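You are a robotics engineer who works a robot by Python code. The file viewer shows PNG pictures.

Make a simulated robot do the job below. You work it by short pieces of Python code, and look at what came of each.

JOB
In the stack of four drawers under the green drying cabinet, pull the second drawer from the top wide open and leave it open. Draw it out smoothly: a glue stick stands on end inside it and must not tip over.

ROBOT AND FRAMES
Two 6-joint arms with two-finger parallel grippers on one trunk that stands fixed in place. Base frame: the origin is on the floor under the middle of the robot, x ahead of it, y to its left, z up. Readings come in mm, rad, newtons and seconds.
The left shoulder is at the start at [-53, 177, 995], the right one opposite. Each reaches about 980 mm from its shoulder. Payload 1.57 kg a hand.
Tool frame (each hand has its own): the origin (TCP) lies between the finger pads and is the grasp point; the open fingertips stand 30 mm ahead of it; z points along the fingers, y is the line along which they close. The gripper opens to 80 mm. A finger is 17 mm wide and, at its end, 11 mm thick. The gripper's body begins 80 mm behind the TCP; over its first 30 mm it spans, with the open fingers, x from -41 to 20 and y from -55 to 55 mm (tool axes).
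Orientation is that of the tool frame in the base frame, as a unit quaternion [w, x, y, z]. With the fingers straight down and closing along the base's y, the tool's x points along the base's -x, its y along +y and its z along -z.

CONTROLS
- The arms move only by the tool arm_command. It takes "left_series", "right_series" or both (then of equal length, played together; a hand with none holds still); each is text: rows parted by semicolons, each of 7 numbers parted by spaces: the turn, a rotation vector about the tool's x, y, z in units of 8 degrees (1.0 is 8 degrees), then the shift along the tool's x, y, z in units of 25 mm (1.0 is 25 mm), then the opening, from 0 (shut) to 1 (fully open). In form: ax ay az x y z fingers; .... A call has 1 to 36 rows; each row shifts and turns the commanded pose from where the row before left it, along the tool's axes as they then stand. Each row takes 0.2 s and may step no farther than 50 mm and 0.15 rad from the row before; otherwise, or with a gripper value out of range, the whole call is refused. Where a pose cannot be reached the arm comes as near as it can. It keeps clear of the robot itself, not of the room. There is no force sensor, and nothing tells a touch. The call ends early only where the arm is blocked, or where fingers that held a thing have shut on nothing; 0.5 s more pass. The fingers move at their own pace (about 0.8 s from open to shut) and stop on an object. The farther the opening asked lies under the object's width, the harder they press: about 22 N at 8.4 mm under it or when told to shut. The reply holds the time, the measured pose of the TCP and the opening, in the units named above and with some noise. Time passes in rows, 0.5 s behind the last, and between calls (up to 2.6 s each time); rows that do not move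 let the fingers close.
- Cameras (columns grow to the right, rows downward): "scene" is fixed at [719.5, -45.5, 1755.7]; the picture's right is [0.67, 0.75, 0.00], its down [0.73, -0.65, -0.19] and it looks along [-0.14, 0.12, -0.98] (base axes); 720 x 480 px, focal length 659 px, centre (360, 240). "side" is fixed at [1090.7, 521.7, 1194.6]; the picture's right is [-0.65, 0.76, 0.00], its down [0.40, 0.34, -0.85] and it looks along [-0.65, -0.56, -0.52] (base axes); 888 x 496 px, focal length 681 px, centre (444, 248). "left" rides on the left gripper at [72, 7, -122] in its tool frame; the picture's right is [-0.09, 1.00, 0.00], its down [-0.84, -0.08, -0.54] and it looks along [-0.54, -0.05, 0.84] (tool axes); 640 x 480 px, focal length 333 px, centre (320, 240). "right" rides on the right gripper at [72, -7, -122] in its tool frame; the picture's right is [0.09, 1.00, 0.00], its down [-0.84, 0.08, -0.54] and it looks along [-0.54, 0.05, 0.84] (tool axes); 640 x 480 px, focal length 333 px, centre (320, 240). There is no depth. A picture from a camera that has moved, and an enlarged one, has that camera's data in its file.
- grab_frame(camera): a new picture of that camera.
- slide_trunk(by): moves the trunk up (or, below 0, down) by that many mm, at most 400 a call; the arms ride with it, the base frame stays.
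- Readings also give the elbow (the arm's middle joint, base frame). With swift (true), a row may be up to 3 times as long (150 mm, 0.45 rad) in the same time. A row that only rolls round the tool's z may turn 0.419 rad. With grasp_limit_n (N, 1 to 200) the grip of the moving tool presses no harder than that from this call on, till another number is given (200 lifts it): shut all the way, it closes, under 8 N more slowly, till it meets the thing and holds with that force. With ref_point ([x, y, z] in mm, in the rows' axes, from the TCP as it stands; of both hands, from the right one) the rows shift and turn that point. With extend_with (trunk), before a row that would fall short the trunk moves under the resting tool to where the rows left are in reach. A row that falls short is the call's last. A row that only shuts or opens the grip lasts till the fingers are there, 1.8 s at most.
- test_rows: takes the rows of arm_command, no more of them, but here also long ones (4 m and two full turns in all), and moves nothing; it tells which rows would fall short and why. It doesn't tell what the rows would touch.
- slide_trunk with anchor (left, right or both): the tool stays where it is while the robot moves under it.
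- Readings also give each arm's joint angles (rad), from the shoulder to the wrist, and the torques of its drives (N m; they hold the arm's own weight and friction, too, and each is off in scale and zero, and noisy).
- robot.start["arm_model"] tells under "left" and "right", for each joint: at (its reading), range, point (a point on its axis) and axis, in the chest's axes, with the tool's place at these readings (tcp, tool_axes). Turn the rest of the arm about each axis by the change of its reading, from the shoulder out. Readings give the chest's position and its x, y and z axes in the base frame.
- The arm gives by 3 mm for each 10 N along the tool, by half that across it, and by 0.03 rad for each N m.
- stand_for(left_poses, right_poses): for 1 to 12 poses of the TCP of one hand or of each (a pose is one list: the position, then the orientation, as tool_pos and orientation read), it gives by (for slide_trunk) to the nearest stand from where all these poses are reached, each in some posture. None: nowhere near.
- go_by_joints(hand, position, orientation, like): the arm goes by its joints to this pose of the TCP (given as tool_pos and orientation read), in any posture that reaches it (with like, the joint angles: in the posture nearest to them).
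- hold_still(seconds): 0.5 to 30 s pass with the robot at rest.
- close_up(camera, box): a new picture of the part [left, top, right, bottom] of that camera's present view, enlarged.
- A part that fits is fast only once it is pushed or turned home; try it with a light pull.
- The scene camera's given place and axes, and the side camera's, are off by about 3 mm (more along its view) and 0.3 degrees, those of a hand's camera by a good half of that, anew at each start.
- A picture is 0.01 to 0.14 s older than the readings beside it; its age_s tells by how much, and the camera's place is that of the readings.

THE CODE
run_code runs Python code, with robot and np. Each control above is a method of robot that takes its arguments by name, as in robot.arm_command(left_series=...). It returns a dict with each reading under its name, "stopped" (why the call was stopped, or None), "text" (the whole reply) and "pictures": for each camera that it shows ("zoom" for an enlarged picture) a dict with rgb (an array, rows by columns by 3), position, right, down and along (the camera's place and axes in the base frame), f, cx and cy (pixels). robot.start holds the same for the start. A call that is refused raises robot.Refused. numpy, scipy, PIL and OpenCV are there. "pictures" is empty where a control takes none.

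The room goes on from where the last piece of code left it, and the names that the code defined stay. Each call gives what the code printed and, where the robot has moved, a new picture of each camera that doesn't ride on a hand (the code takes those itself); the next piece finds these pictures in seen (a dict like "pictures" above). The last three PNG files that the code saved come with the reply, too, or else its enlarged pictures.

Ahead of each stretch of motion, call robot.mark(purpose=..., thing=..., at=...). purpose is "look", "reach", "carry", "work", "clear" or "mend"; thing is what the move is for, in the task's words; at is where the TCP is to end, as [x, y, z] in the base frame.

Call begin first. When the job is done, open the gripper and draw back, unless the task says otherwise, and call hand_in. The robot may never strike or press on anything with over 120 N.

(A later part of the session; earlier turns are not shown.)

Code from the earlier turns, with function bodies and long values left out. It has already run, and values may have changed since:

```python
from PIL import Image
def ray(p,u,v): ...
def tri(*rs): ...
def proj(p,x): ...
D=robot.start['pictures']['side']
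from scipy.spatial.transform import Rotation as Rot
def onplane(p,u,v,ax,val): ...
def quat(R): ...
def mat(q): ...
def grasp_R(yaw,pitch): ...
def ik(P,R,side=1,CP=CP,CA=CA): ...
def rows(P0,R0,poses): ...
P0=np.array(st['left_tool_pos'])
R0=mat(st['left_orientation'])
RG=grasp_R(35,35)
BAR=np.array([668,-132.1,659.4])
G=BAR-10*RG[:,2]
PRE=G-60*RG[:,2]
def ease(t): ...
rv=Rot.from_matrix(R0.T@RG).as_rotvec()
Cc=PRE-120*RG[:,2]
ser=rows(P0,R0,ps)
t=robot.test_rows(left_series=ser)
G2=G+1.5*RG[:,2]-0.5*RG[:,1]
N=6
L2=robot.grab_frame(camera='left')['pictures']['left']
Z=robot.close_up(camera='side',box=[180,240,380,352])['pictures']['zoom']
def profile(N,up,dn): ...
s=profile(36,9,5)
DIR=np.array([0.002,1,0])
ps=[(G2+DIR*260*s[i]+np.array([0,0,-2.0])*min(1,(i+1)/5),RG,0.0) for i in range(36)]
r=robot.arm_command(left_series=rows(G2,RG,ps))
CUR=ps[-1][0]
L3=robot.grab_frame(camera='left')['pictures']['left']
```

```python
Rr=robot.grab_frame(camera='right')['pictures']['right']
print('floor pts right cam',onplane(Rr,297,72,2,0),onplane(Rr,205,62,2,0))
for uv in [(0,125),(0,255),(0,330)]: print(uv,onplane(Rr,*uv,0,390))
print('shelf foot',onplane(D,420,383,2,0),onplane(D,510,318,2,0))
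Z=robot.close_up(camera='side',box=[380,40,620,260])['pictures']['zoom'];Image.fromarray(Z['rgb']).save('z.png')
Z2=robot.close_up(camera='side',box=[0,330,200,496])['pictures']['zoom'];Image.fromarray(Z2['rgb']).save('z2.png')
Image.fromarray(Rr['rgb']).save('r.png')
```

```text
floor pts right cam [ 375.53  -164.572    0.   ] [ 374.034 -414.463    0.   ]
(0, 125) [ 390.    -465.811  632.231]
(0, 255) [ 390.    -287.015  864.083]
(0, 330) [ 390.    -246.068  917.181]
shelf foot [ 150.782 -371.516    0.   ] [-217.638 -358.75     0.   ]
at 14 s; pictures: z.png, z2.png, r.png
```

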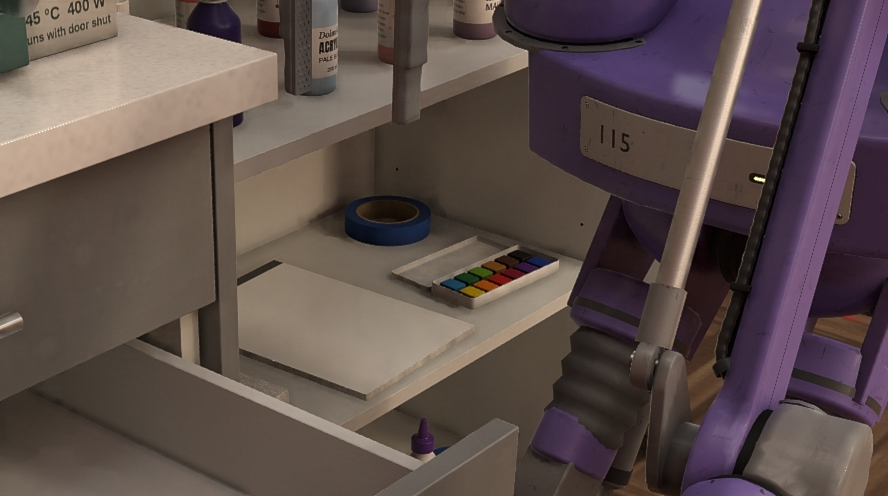

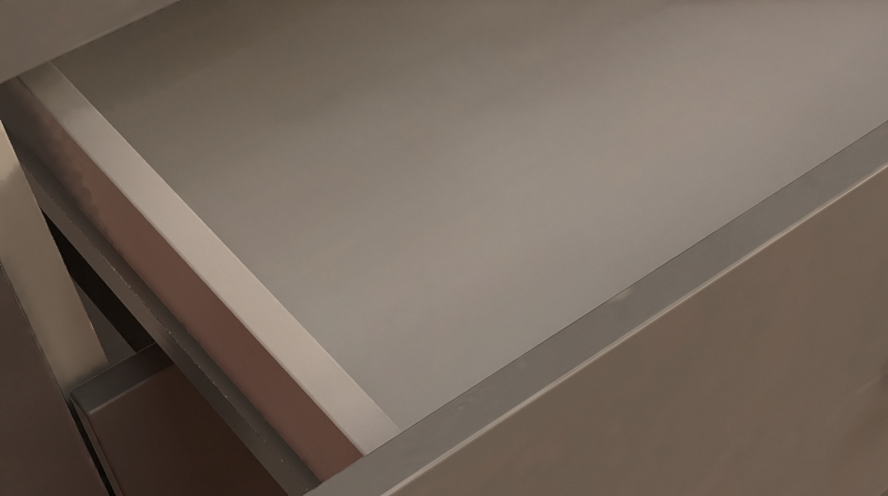

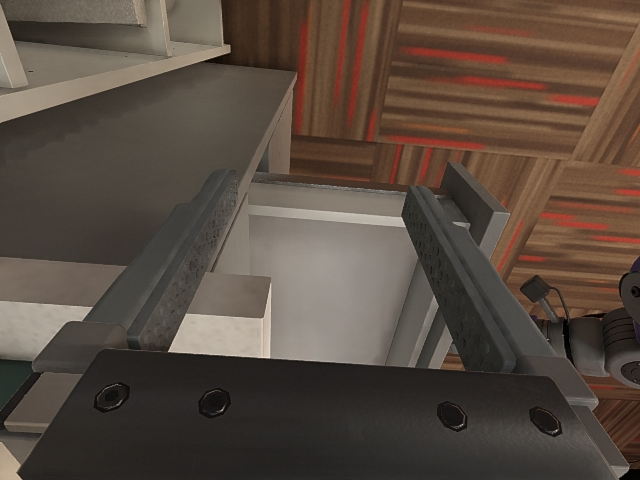

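```python
f=onplane(Rr,230,47,2,0);print('shelf front foot',f)
for yf in (-345,-360):
    h=onplane(Z,440,362,1,yf);print(h,onplane(Z,260,245,2,h[2]),onplane(Z,340,212,2,h[2]))
D2=seen['side'];S2=seen['scene']
print('floor seen up to',onplane(D2,318,214,2,610),onplane(D2,150,289,2,610))
print('green top',onplane(S2,0,479,2,1300))
print('handle now',tri(ray(S2,388,244),ray(D2,443,371)),tri(ray(S2,468,332),ray(D2,337,451)))
```

```text
shelf front foot [ 332.242 -345.028    0.   ]
[-114.003 -345.     425.123] [-220.637 -708.186  425.123] [-370.166 -702.552  425.123]
[-134.853 -360.     411.806] [-243.332 -729.472  411.806] [-395.449 -723.74   411.806]
floor seen up to [ 427.818 -349.417  610.   ] [ 744.989 -358.651  610.   ]
green top [ 617.098 -271.609 1300.   ]
handle now (array([608.334, 118.501, 638.188]), [12.1, 12.1]) (array([797.68 , 123.519, 657.609]), [0.9, 0.9])
at 14 s; pictures: none, as the robot has not moved
```

```python
def pull(d,N,up,dn):
    global CUR
    s=profile(N,up,dn)
    ps=[(CUR+DIR*d*si,RG,0.0) for si in s]
    robot.mark(purpose='work',thing='second drawer from the top',at=ps[-1][0].tolist())
    r=robot.arm_command(left_series=rows(CUR,RG,ps));CUR=ps[-1][0]
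    lag=CUR[1]-r['left_tool_pos'][1]
    print(r['stopped'],r['left_tool_pos'],'lag %.1f'%lag,r['left_gripper_width'],r['left_joint torques'])
    return r,lag
r,lag=pull(80,15,4,4)
L3=robot.grab_frame(camera='left')['pictures']['left']
Image.fromarray(L3['rgb']).save('l3.png')
```

```text
None [662.5, 211.1, 662.9] lag 2.2 11.5 [3.45, -23.92, -1.78, -5.84, 0.33, -1.01, -0.01]
at 17 s; pictures: scene, side, l3.png
```

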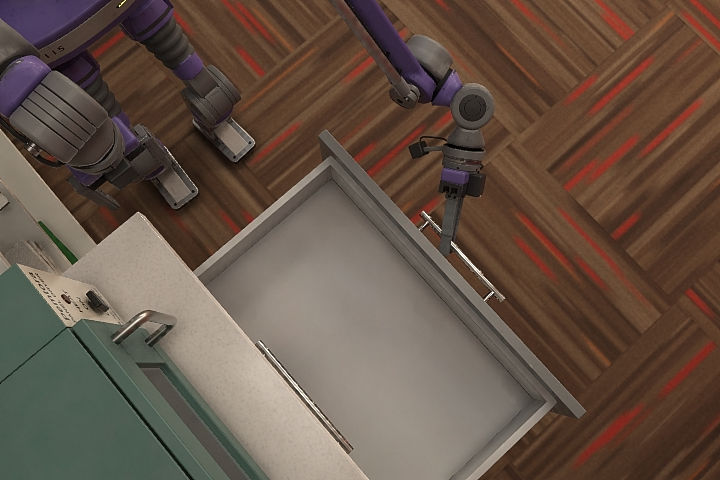

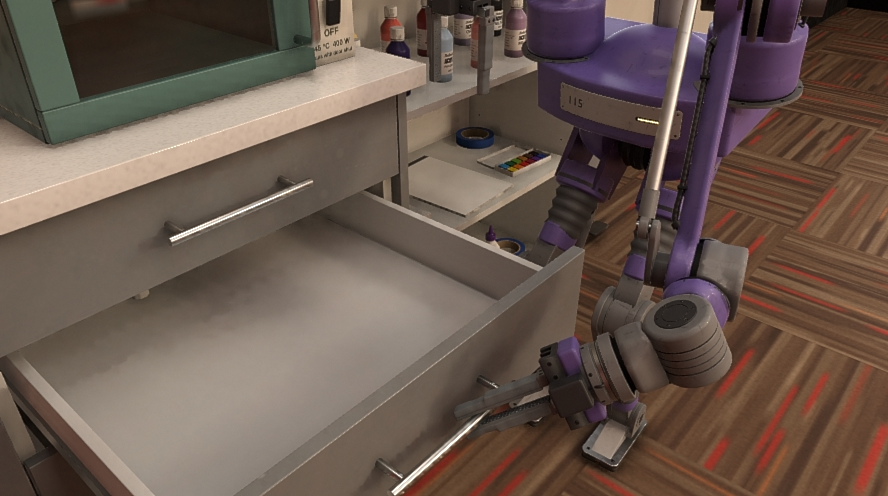

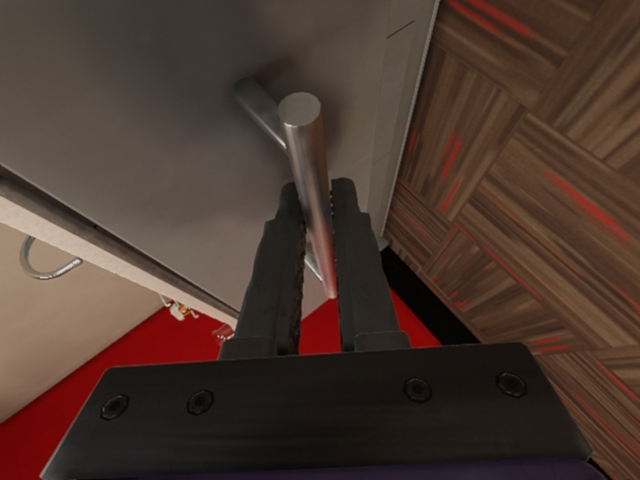

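```python
Z=robot.close_up(camera='side',box=[70,250,220,334])['pictures']['zoom'];Image.fromarray(np.clip(Z['rgb']*1.8,0,255).astype('uint8')).save('z.png')
Z2=robot.close_up(camera='side',box=[240,170,400,260])['pictures']['zoom'];Image.fromarray(np.clip(Z2['rgb']*1.8,0,255).astype('uint8')).save('z2.png')
D2=seen['side'];S2=seen['scene']
for zf in (600,610,620,630):
    print(zf,onplane(S2,332,178,2,zf),onplane(S2,210,284,2,zf),onplane(D2,495,299,2,zf),onplane(D2,330,220,2,zf),onplane(D2,142,296,2,zf))
```

```text
600 [436.853 138.112 600.   ] [ 439.425 -149.905  600.   ] [416.496  39.124 600.   ] [ 417.059 -330.73   600.   ] [ 756.35  -365.725  600.   ]
610 [439.299 136.524 610.   ] [ 441.848 -149.002  610.   ] [427.835  47.24  610.   ] [ 428.388 -316.394  610.   ] [ 761.973 -350.8    610.   ]
620 [441.744 134.935 620.   ] [ 444.271 -148.098  620.   ] [439.174  55.356 620.   ] [ 439.718 -302.057  620.   ] [ 767.596 -335.875  620.   ]
630 [444.19  133.346 630.   ] [ 446.695 -147.195  630.   ] [450.512  63.472 630.   ] [ 451.047 -287.721  630.   ] [ 773.22 -320.95  630.  ]
at 17 s; pictures: z.png, z2.png
```

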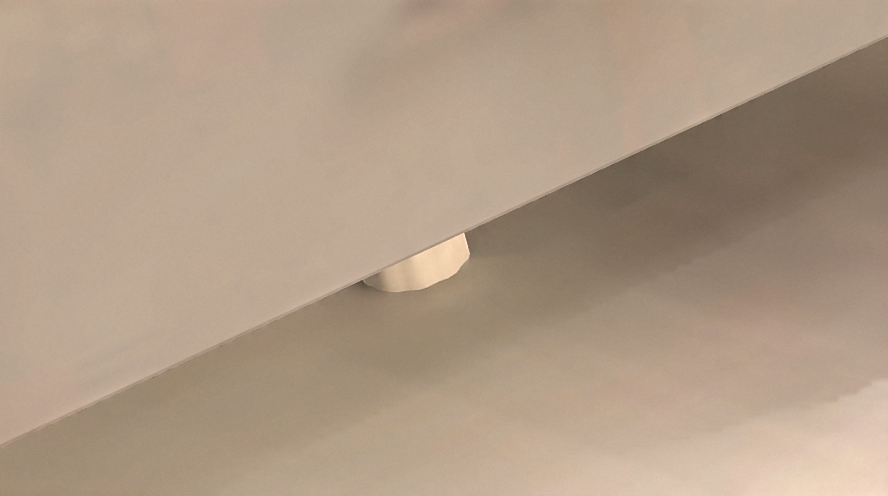

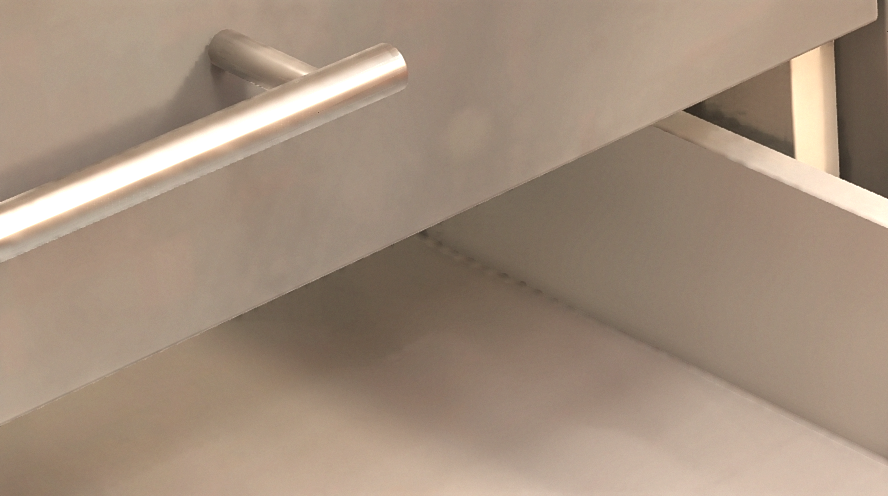

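```python
r,lag=pull(42,10,3,3)
Z=robot.close_up(camera='side',box=[60,170,400,360])['pictures']['zoom'];Image.fromarray(np.clip(Z['rgb']*1.6,0,255).astype('uint8')).save('z.png')
L3=robot.grab_frame(camera='left')['pictures']['left']
Image.fromarray(L3['rgb']).save('l3.png')
```

```text
None [661.8, 251.1, 663.8] lag 4.2 11.5 [3.23, -23.65, -1.53, -6.04, 0.48, -0.94, 0.04]
at 19 s; pictures: scene, side, z.png, l3.png
```

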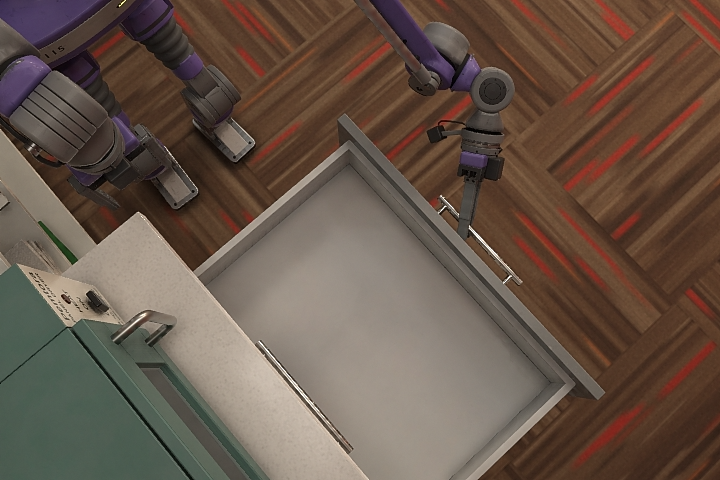

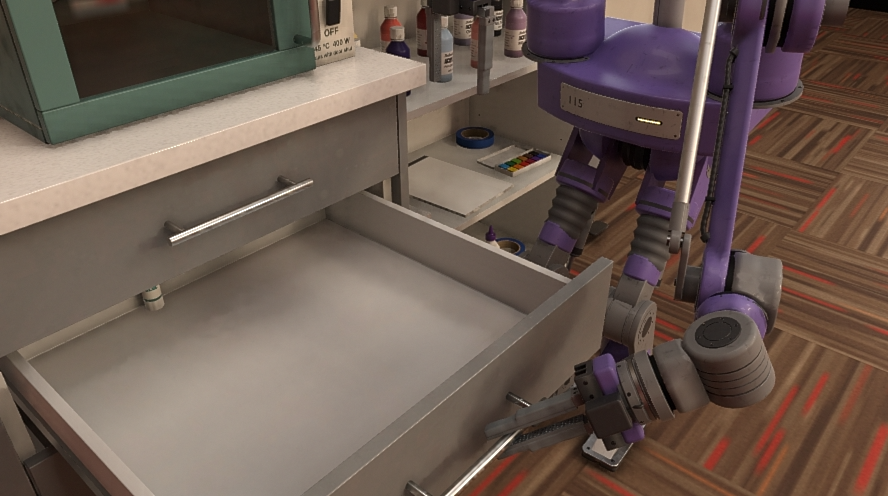

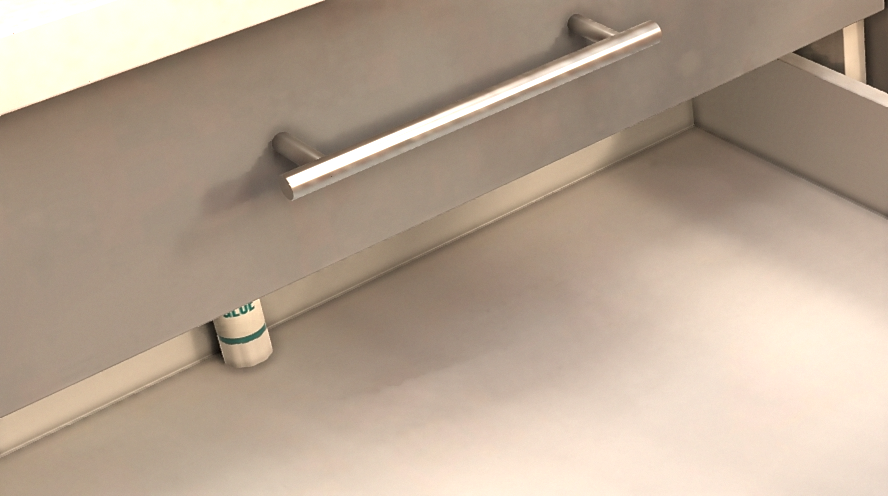

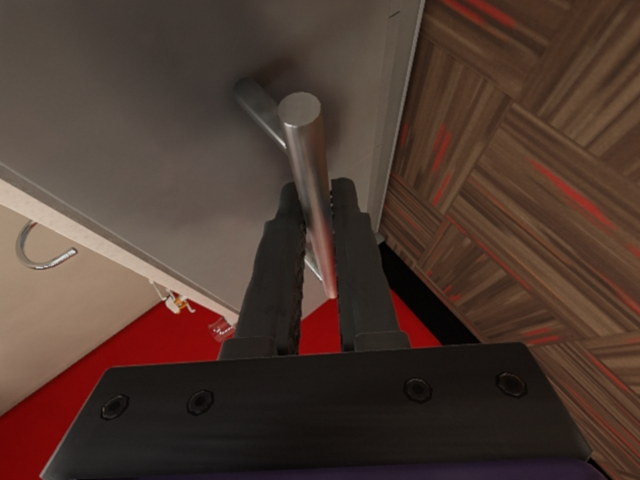

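```python
print(robot.test_rows(left_series=rows(CUR,RG,[(CUR+DIR*d,RG,0) for d in (30,60,90,110,120)]))['text'])
for k in range(3):
    r,lag=pull(27,7,2,2)
    if r['stopped'] or lag>6.5 or r['left_joint torques'][0]>7: break
Z=robot.close_up(camera='side',box=[60,170,400,360])['pictures']['zoom'];Image.fromarray(np.clip(Z['rgb']*1.6,0,255).astype('uint8')).save('z.png')
L3=robot.grab_frame(camera='left')['pictures']['left']
Image.fromarray(L3['rgb']).save('l3.png')
```

```text
left hand would fall short: row 5 (row 5: joint 2 at its end (1 is at the shoulder); short by 8.0 mm and 0.0 rad; the last pose is in reach with the trunk moved by -50.0 mm; with extend_with the robot looks for a place from which the rows are in reach)
None [663.3, 278.7, 662.5] lag 3.6 11.5 [2.5, -24.08, -1.57, -6.77, 0.57, -1.35, -0.05]
None [662.6, 305.7, 661.6] lag 3.6 11.5 [3.65, -23.95, -1.66, -6.71, 0.37, -1.01, -0.08]
None [663.4, 332.3, 662.3] lag 4.0 11.5 [5.09, -25.34, -1.58, -6.87, 0.46, -0.96, -0.07]
at 24 s; pictures: scene, side, z.png, l3.png
```

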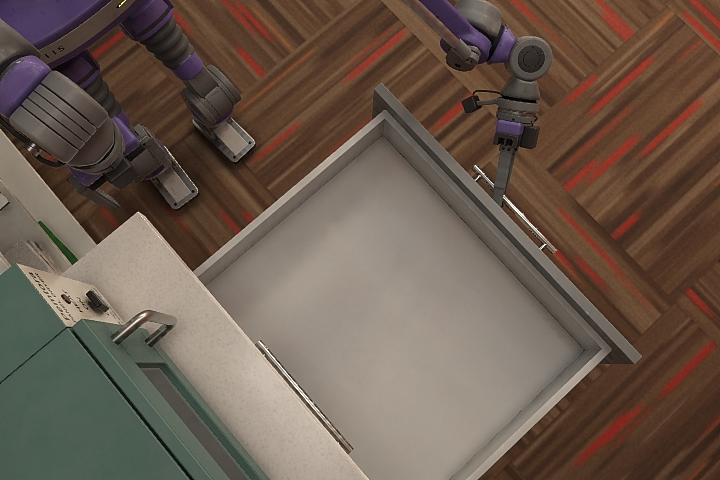

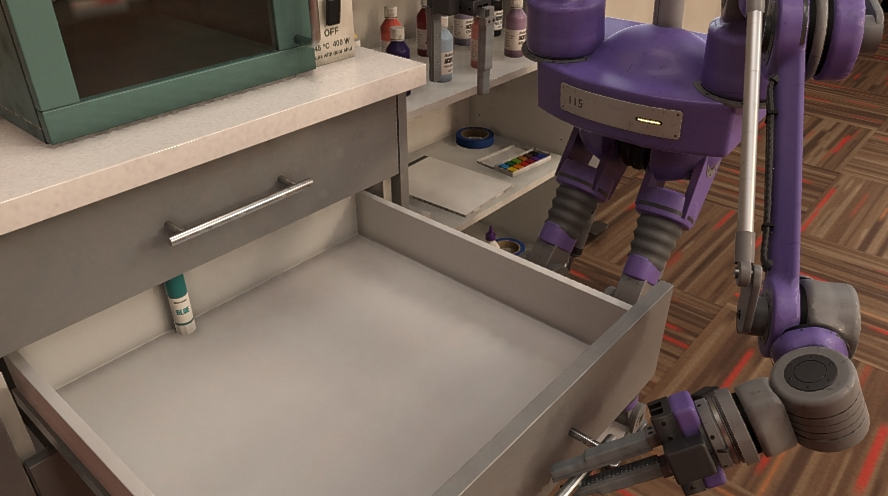

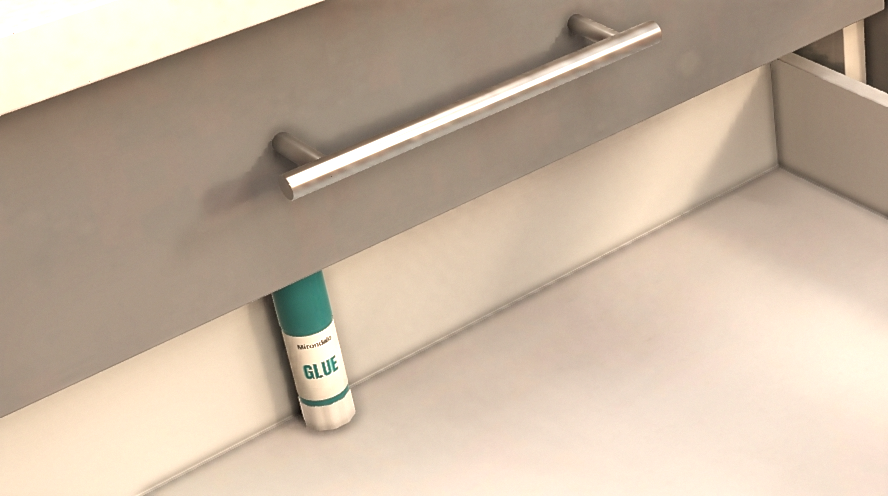

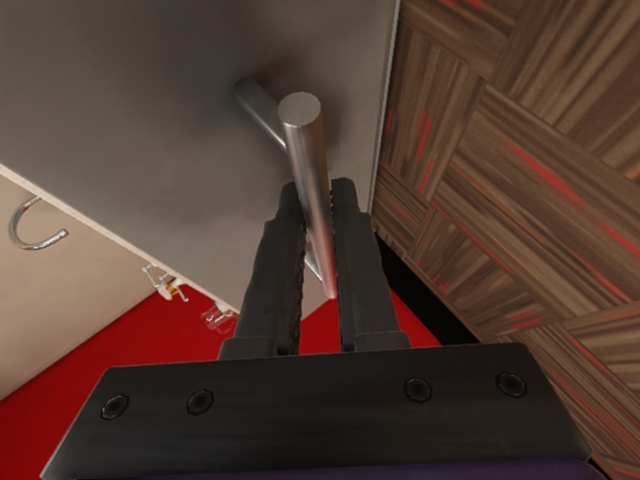

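```python
print('back corner',onplane(Z,779,165,2,623))
r,lag=pull(14,5,2,2)
L3=robot.grab_frame(camera='left')['pictures']['left']
Image.fromarray(L3['rgb']).save('l3.png');print(r['left_joint angles'])
```

```text
back corner [ 442.241 -227.68   623.   ]
None [663.3, 345.7, 663.8] lag 4.6 11.5 [3.93, -24.84, -1.7, -8.33, 0.67, -1.44, -0.04]
[0.476, 1.443, 0.0, 2.206, 1.159, 1.323, -0.386]
at 25 s; pictures: scene, side, l3.png
```

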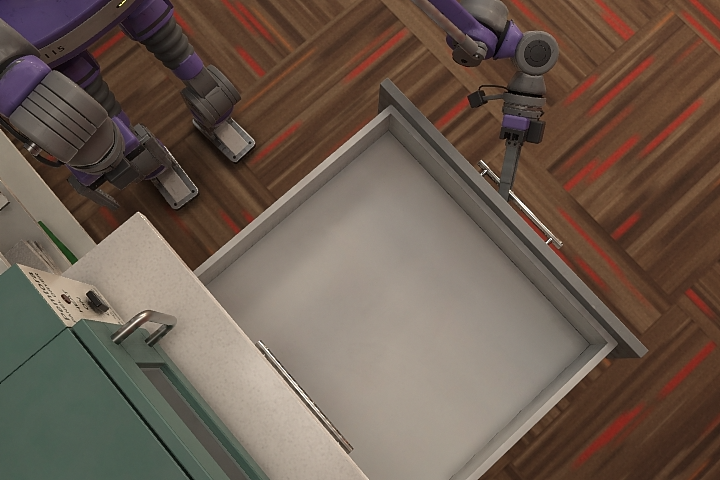

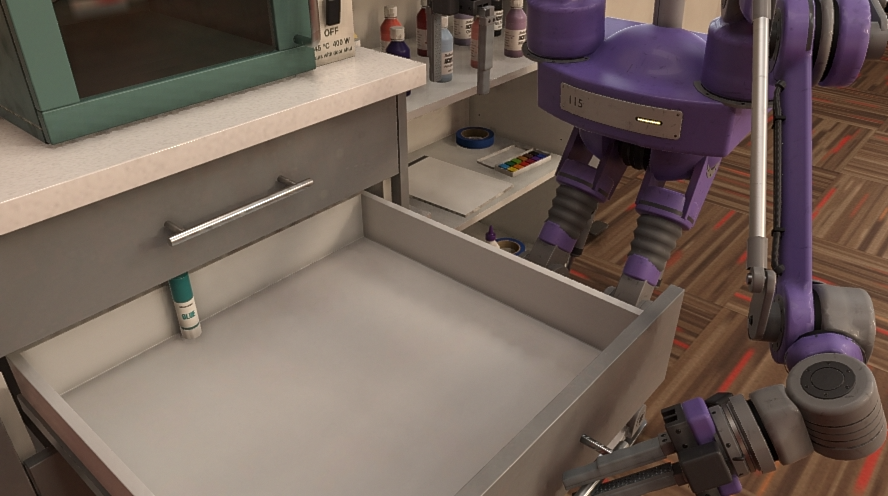

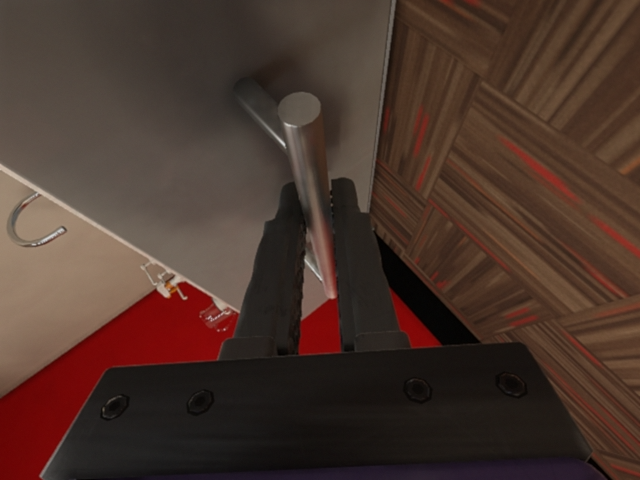

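```python
END=CUR-120*RG[:,2]+np.array([0,0,15.]);N=9
ps=[(CUR,RG,0.38)]
for i in range(1,N+1):
    s=ease(i/N)
    ps.append((CUR-120*s*RG[:,2]+np.array([0,0,15.])*s**3,RG,round(0.38+0.62*max(0,(s-0.3)/0.7),3)))
ser=rows(CUR,RG,ps);t=robot.test_rows(left_series=ser);print(t['text'])
if 'every row' in t['text']:
    robot.mark(purpose='clear',thing='handle of the second drawer from the top',at=END.tolist())
    r=robot.arm_command(left_series=ser);print(r['text'])
    Z=robot.close_up(camera='side',box=[60,170,400,360])['pictures']['zoom'];Image.fromarray(np.clip(Z['rgb']*1.4,0,255).astype('uint8')).save('z.png')
    L3=robot.grab_frame(camera='left')['pictures']['left'];Image.fromarray(L3['rgb']).save('l3.png')
```

```text
every row is in reach
time_s: 27.8
left_tool_pos: [594.0, 429.0, 733.9]
left_orientation: [0.265, -0.139, 0.847, -0.44]
left_gripper_width: 77.7
left_joint angles: [0.639, 1.232, 0.0, 2.244, 1.169, 1.464, -0.449]
left_joint torques: [1.22, -24.17, -1.37, -6.42, 0.7, -0.39, -0.04]
left_elbow: [218.0, 368.4, 1071.9]
right_tool_pos: [333.5, -105.2, 899.2]
right_orientation: [0.0, 0.0, 1.0, 0.0]
right_gripper_width: 80.0
right_joint angles: [-0.192, 0.009, 0.0, 2.122, -0.026, 1.433, 0.194]
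right_joint torques: [-0.63, -9.27, 0.07, -7.78, -0.1, -0.1, 0.16]
right_elbow: [-1.7, -176.8, 1336.6]
left joints allow a turn about the tool's z of: [2.443, -3.316]
trunk travel left (down, up): [-277.0, 50.0]
chest position: [-83.3, 0.6, 998.2]
chest axes: [[0.9902, 0.0, -0.1397], [0.0, 1.0, 0.0], [0.1397, 0.0, 0.9902]]
at 28 s; pictures: scene, side, z.png, l3.png
```

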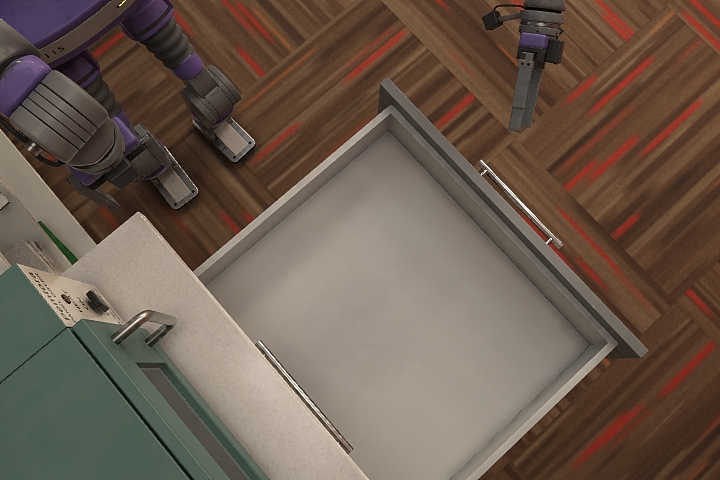

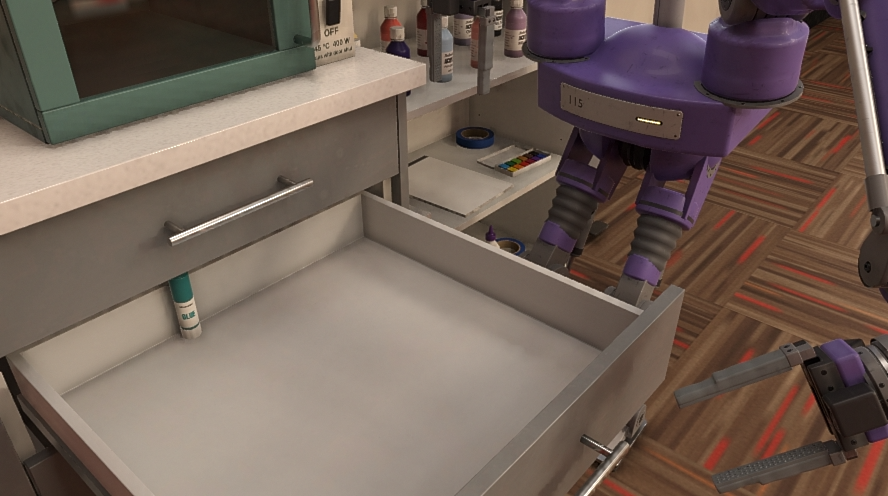

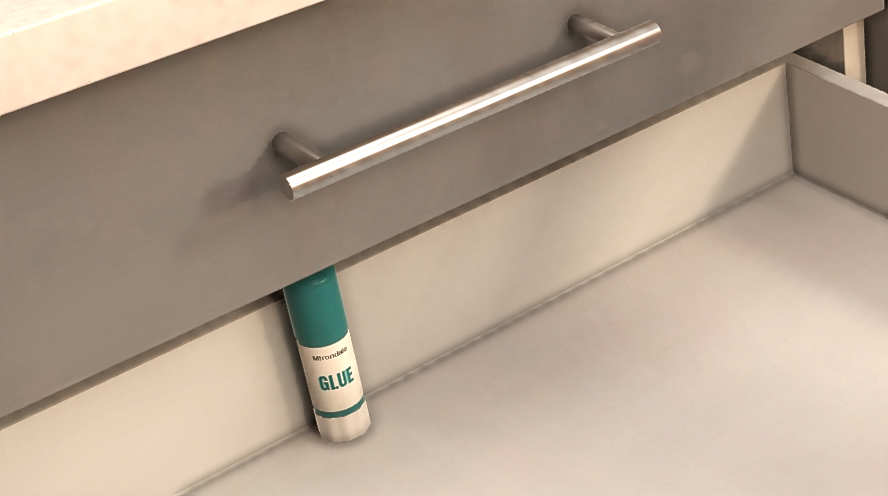

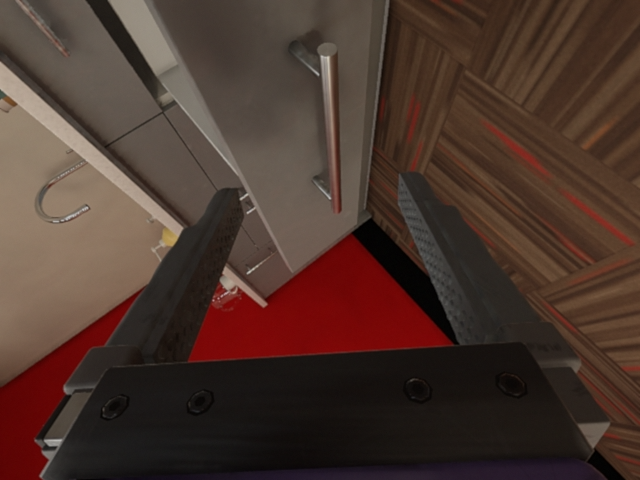

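Request:
hand_in()

```text
Handed in.
```

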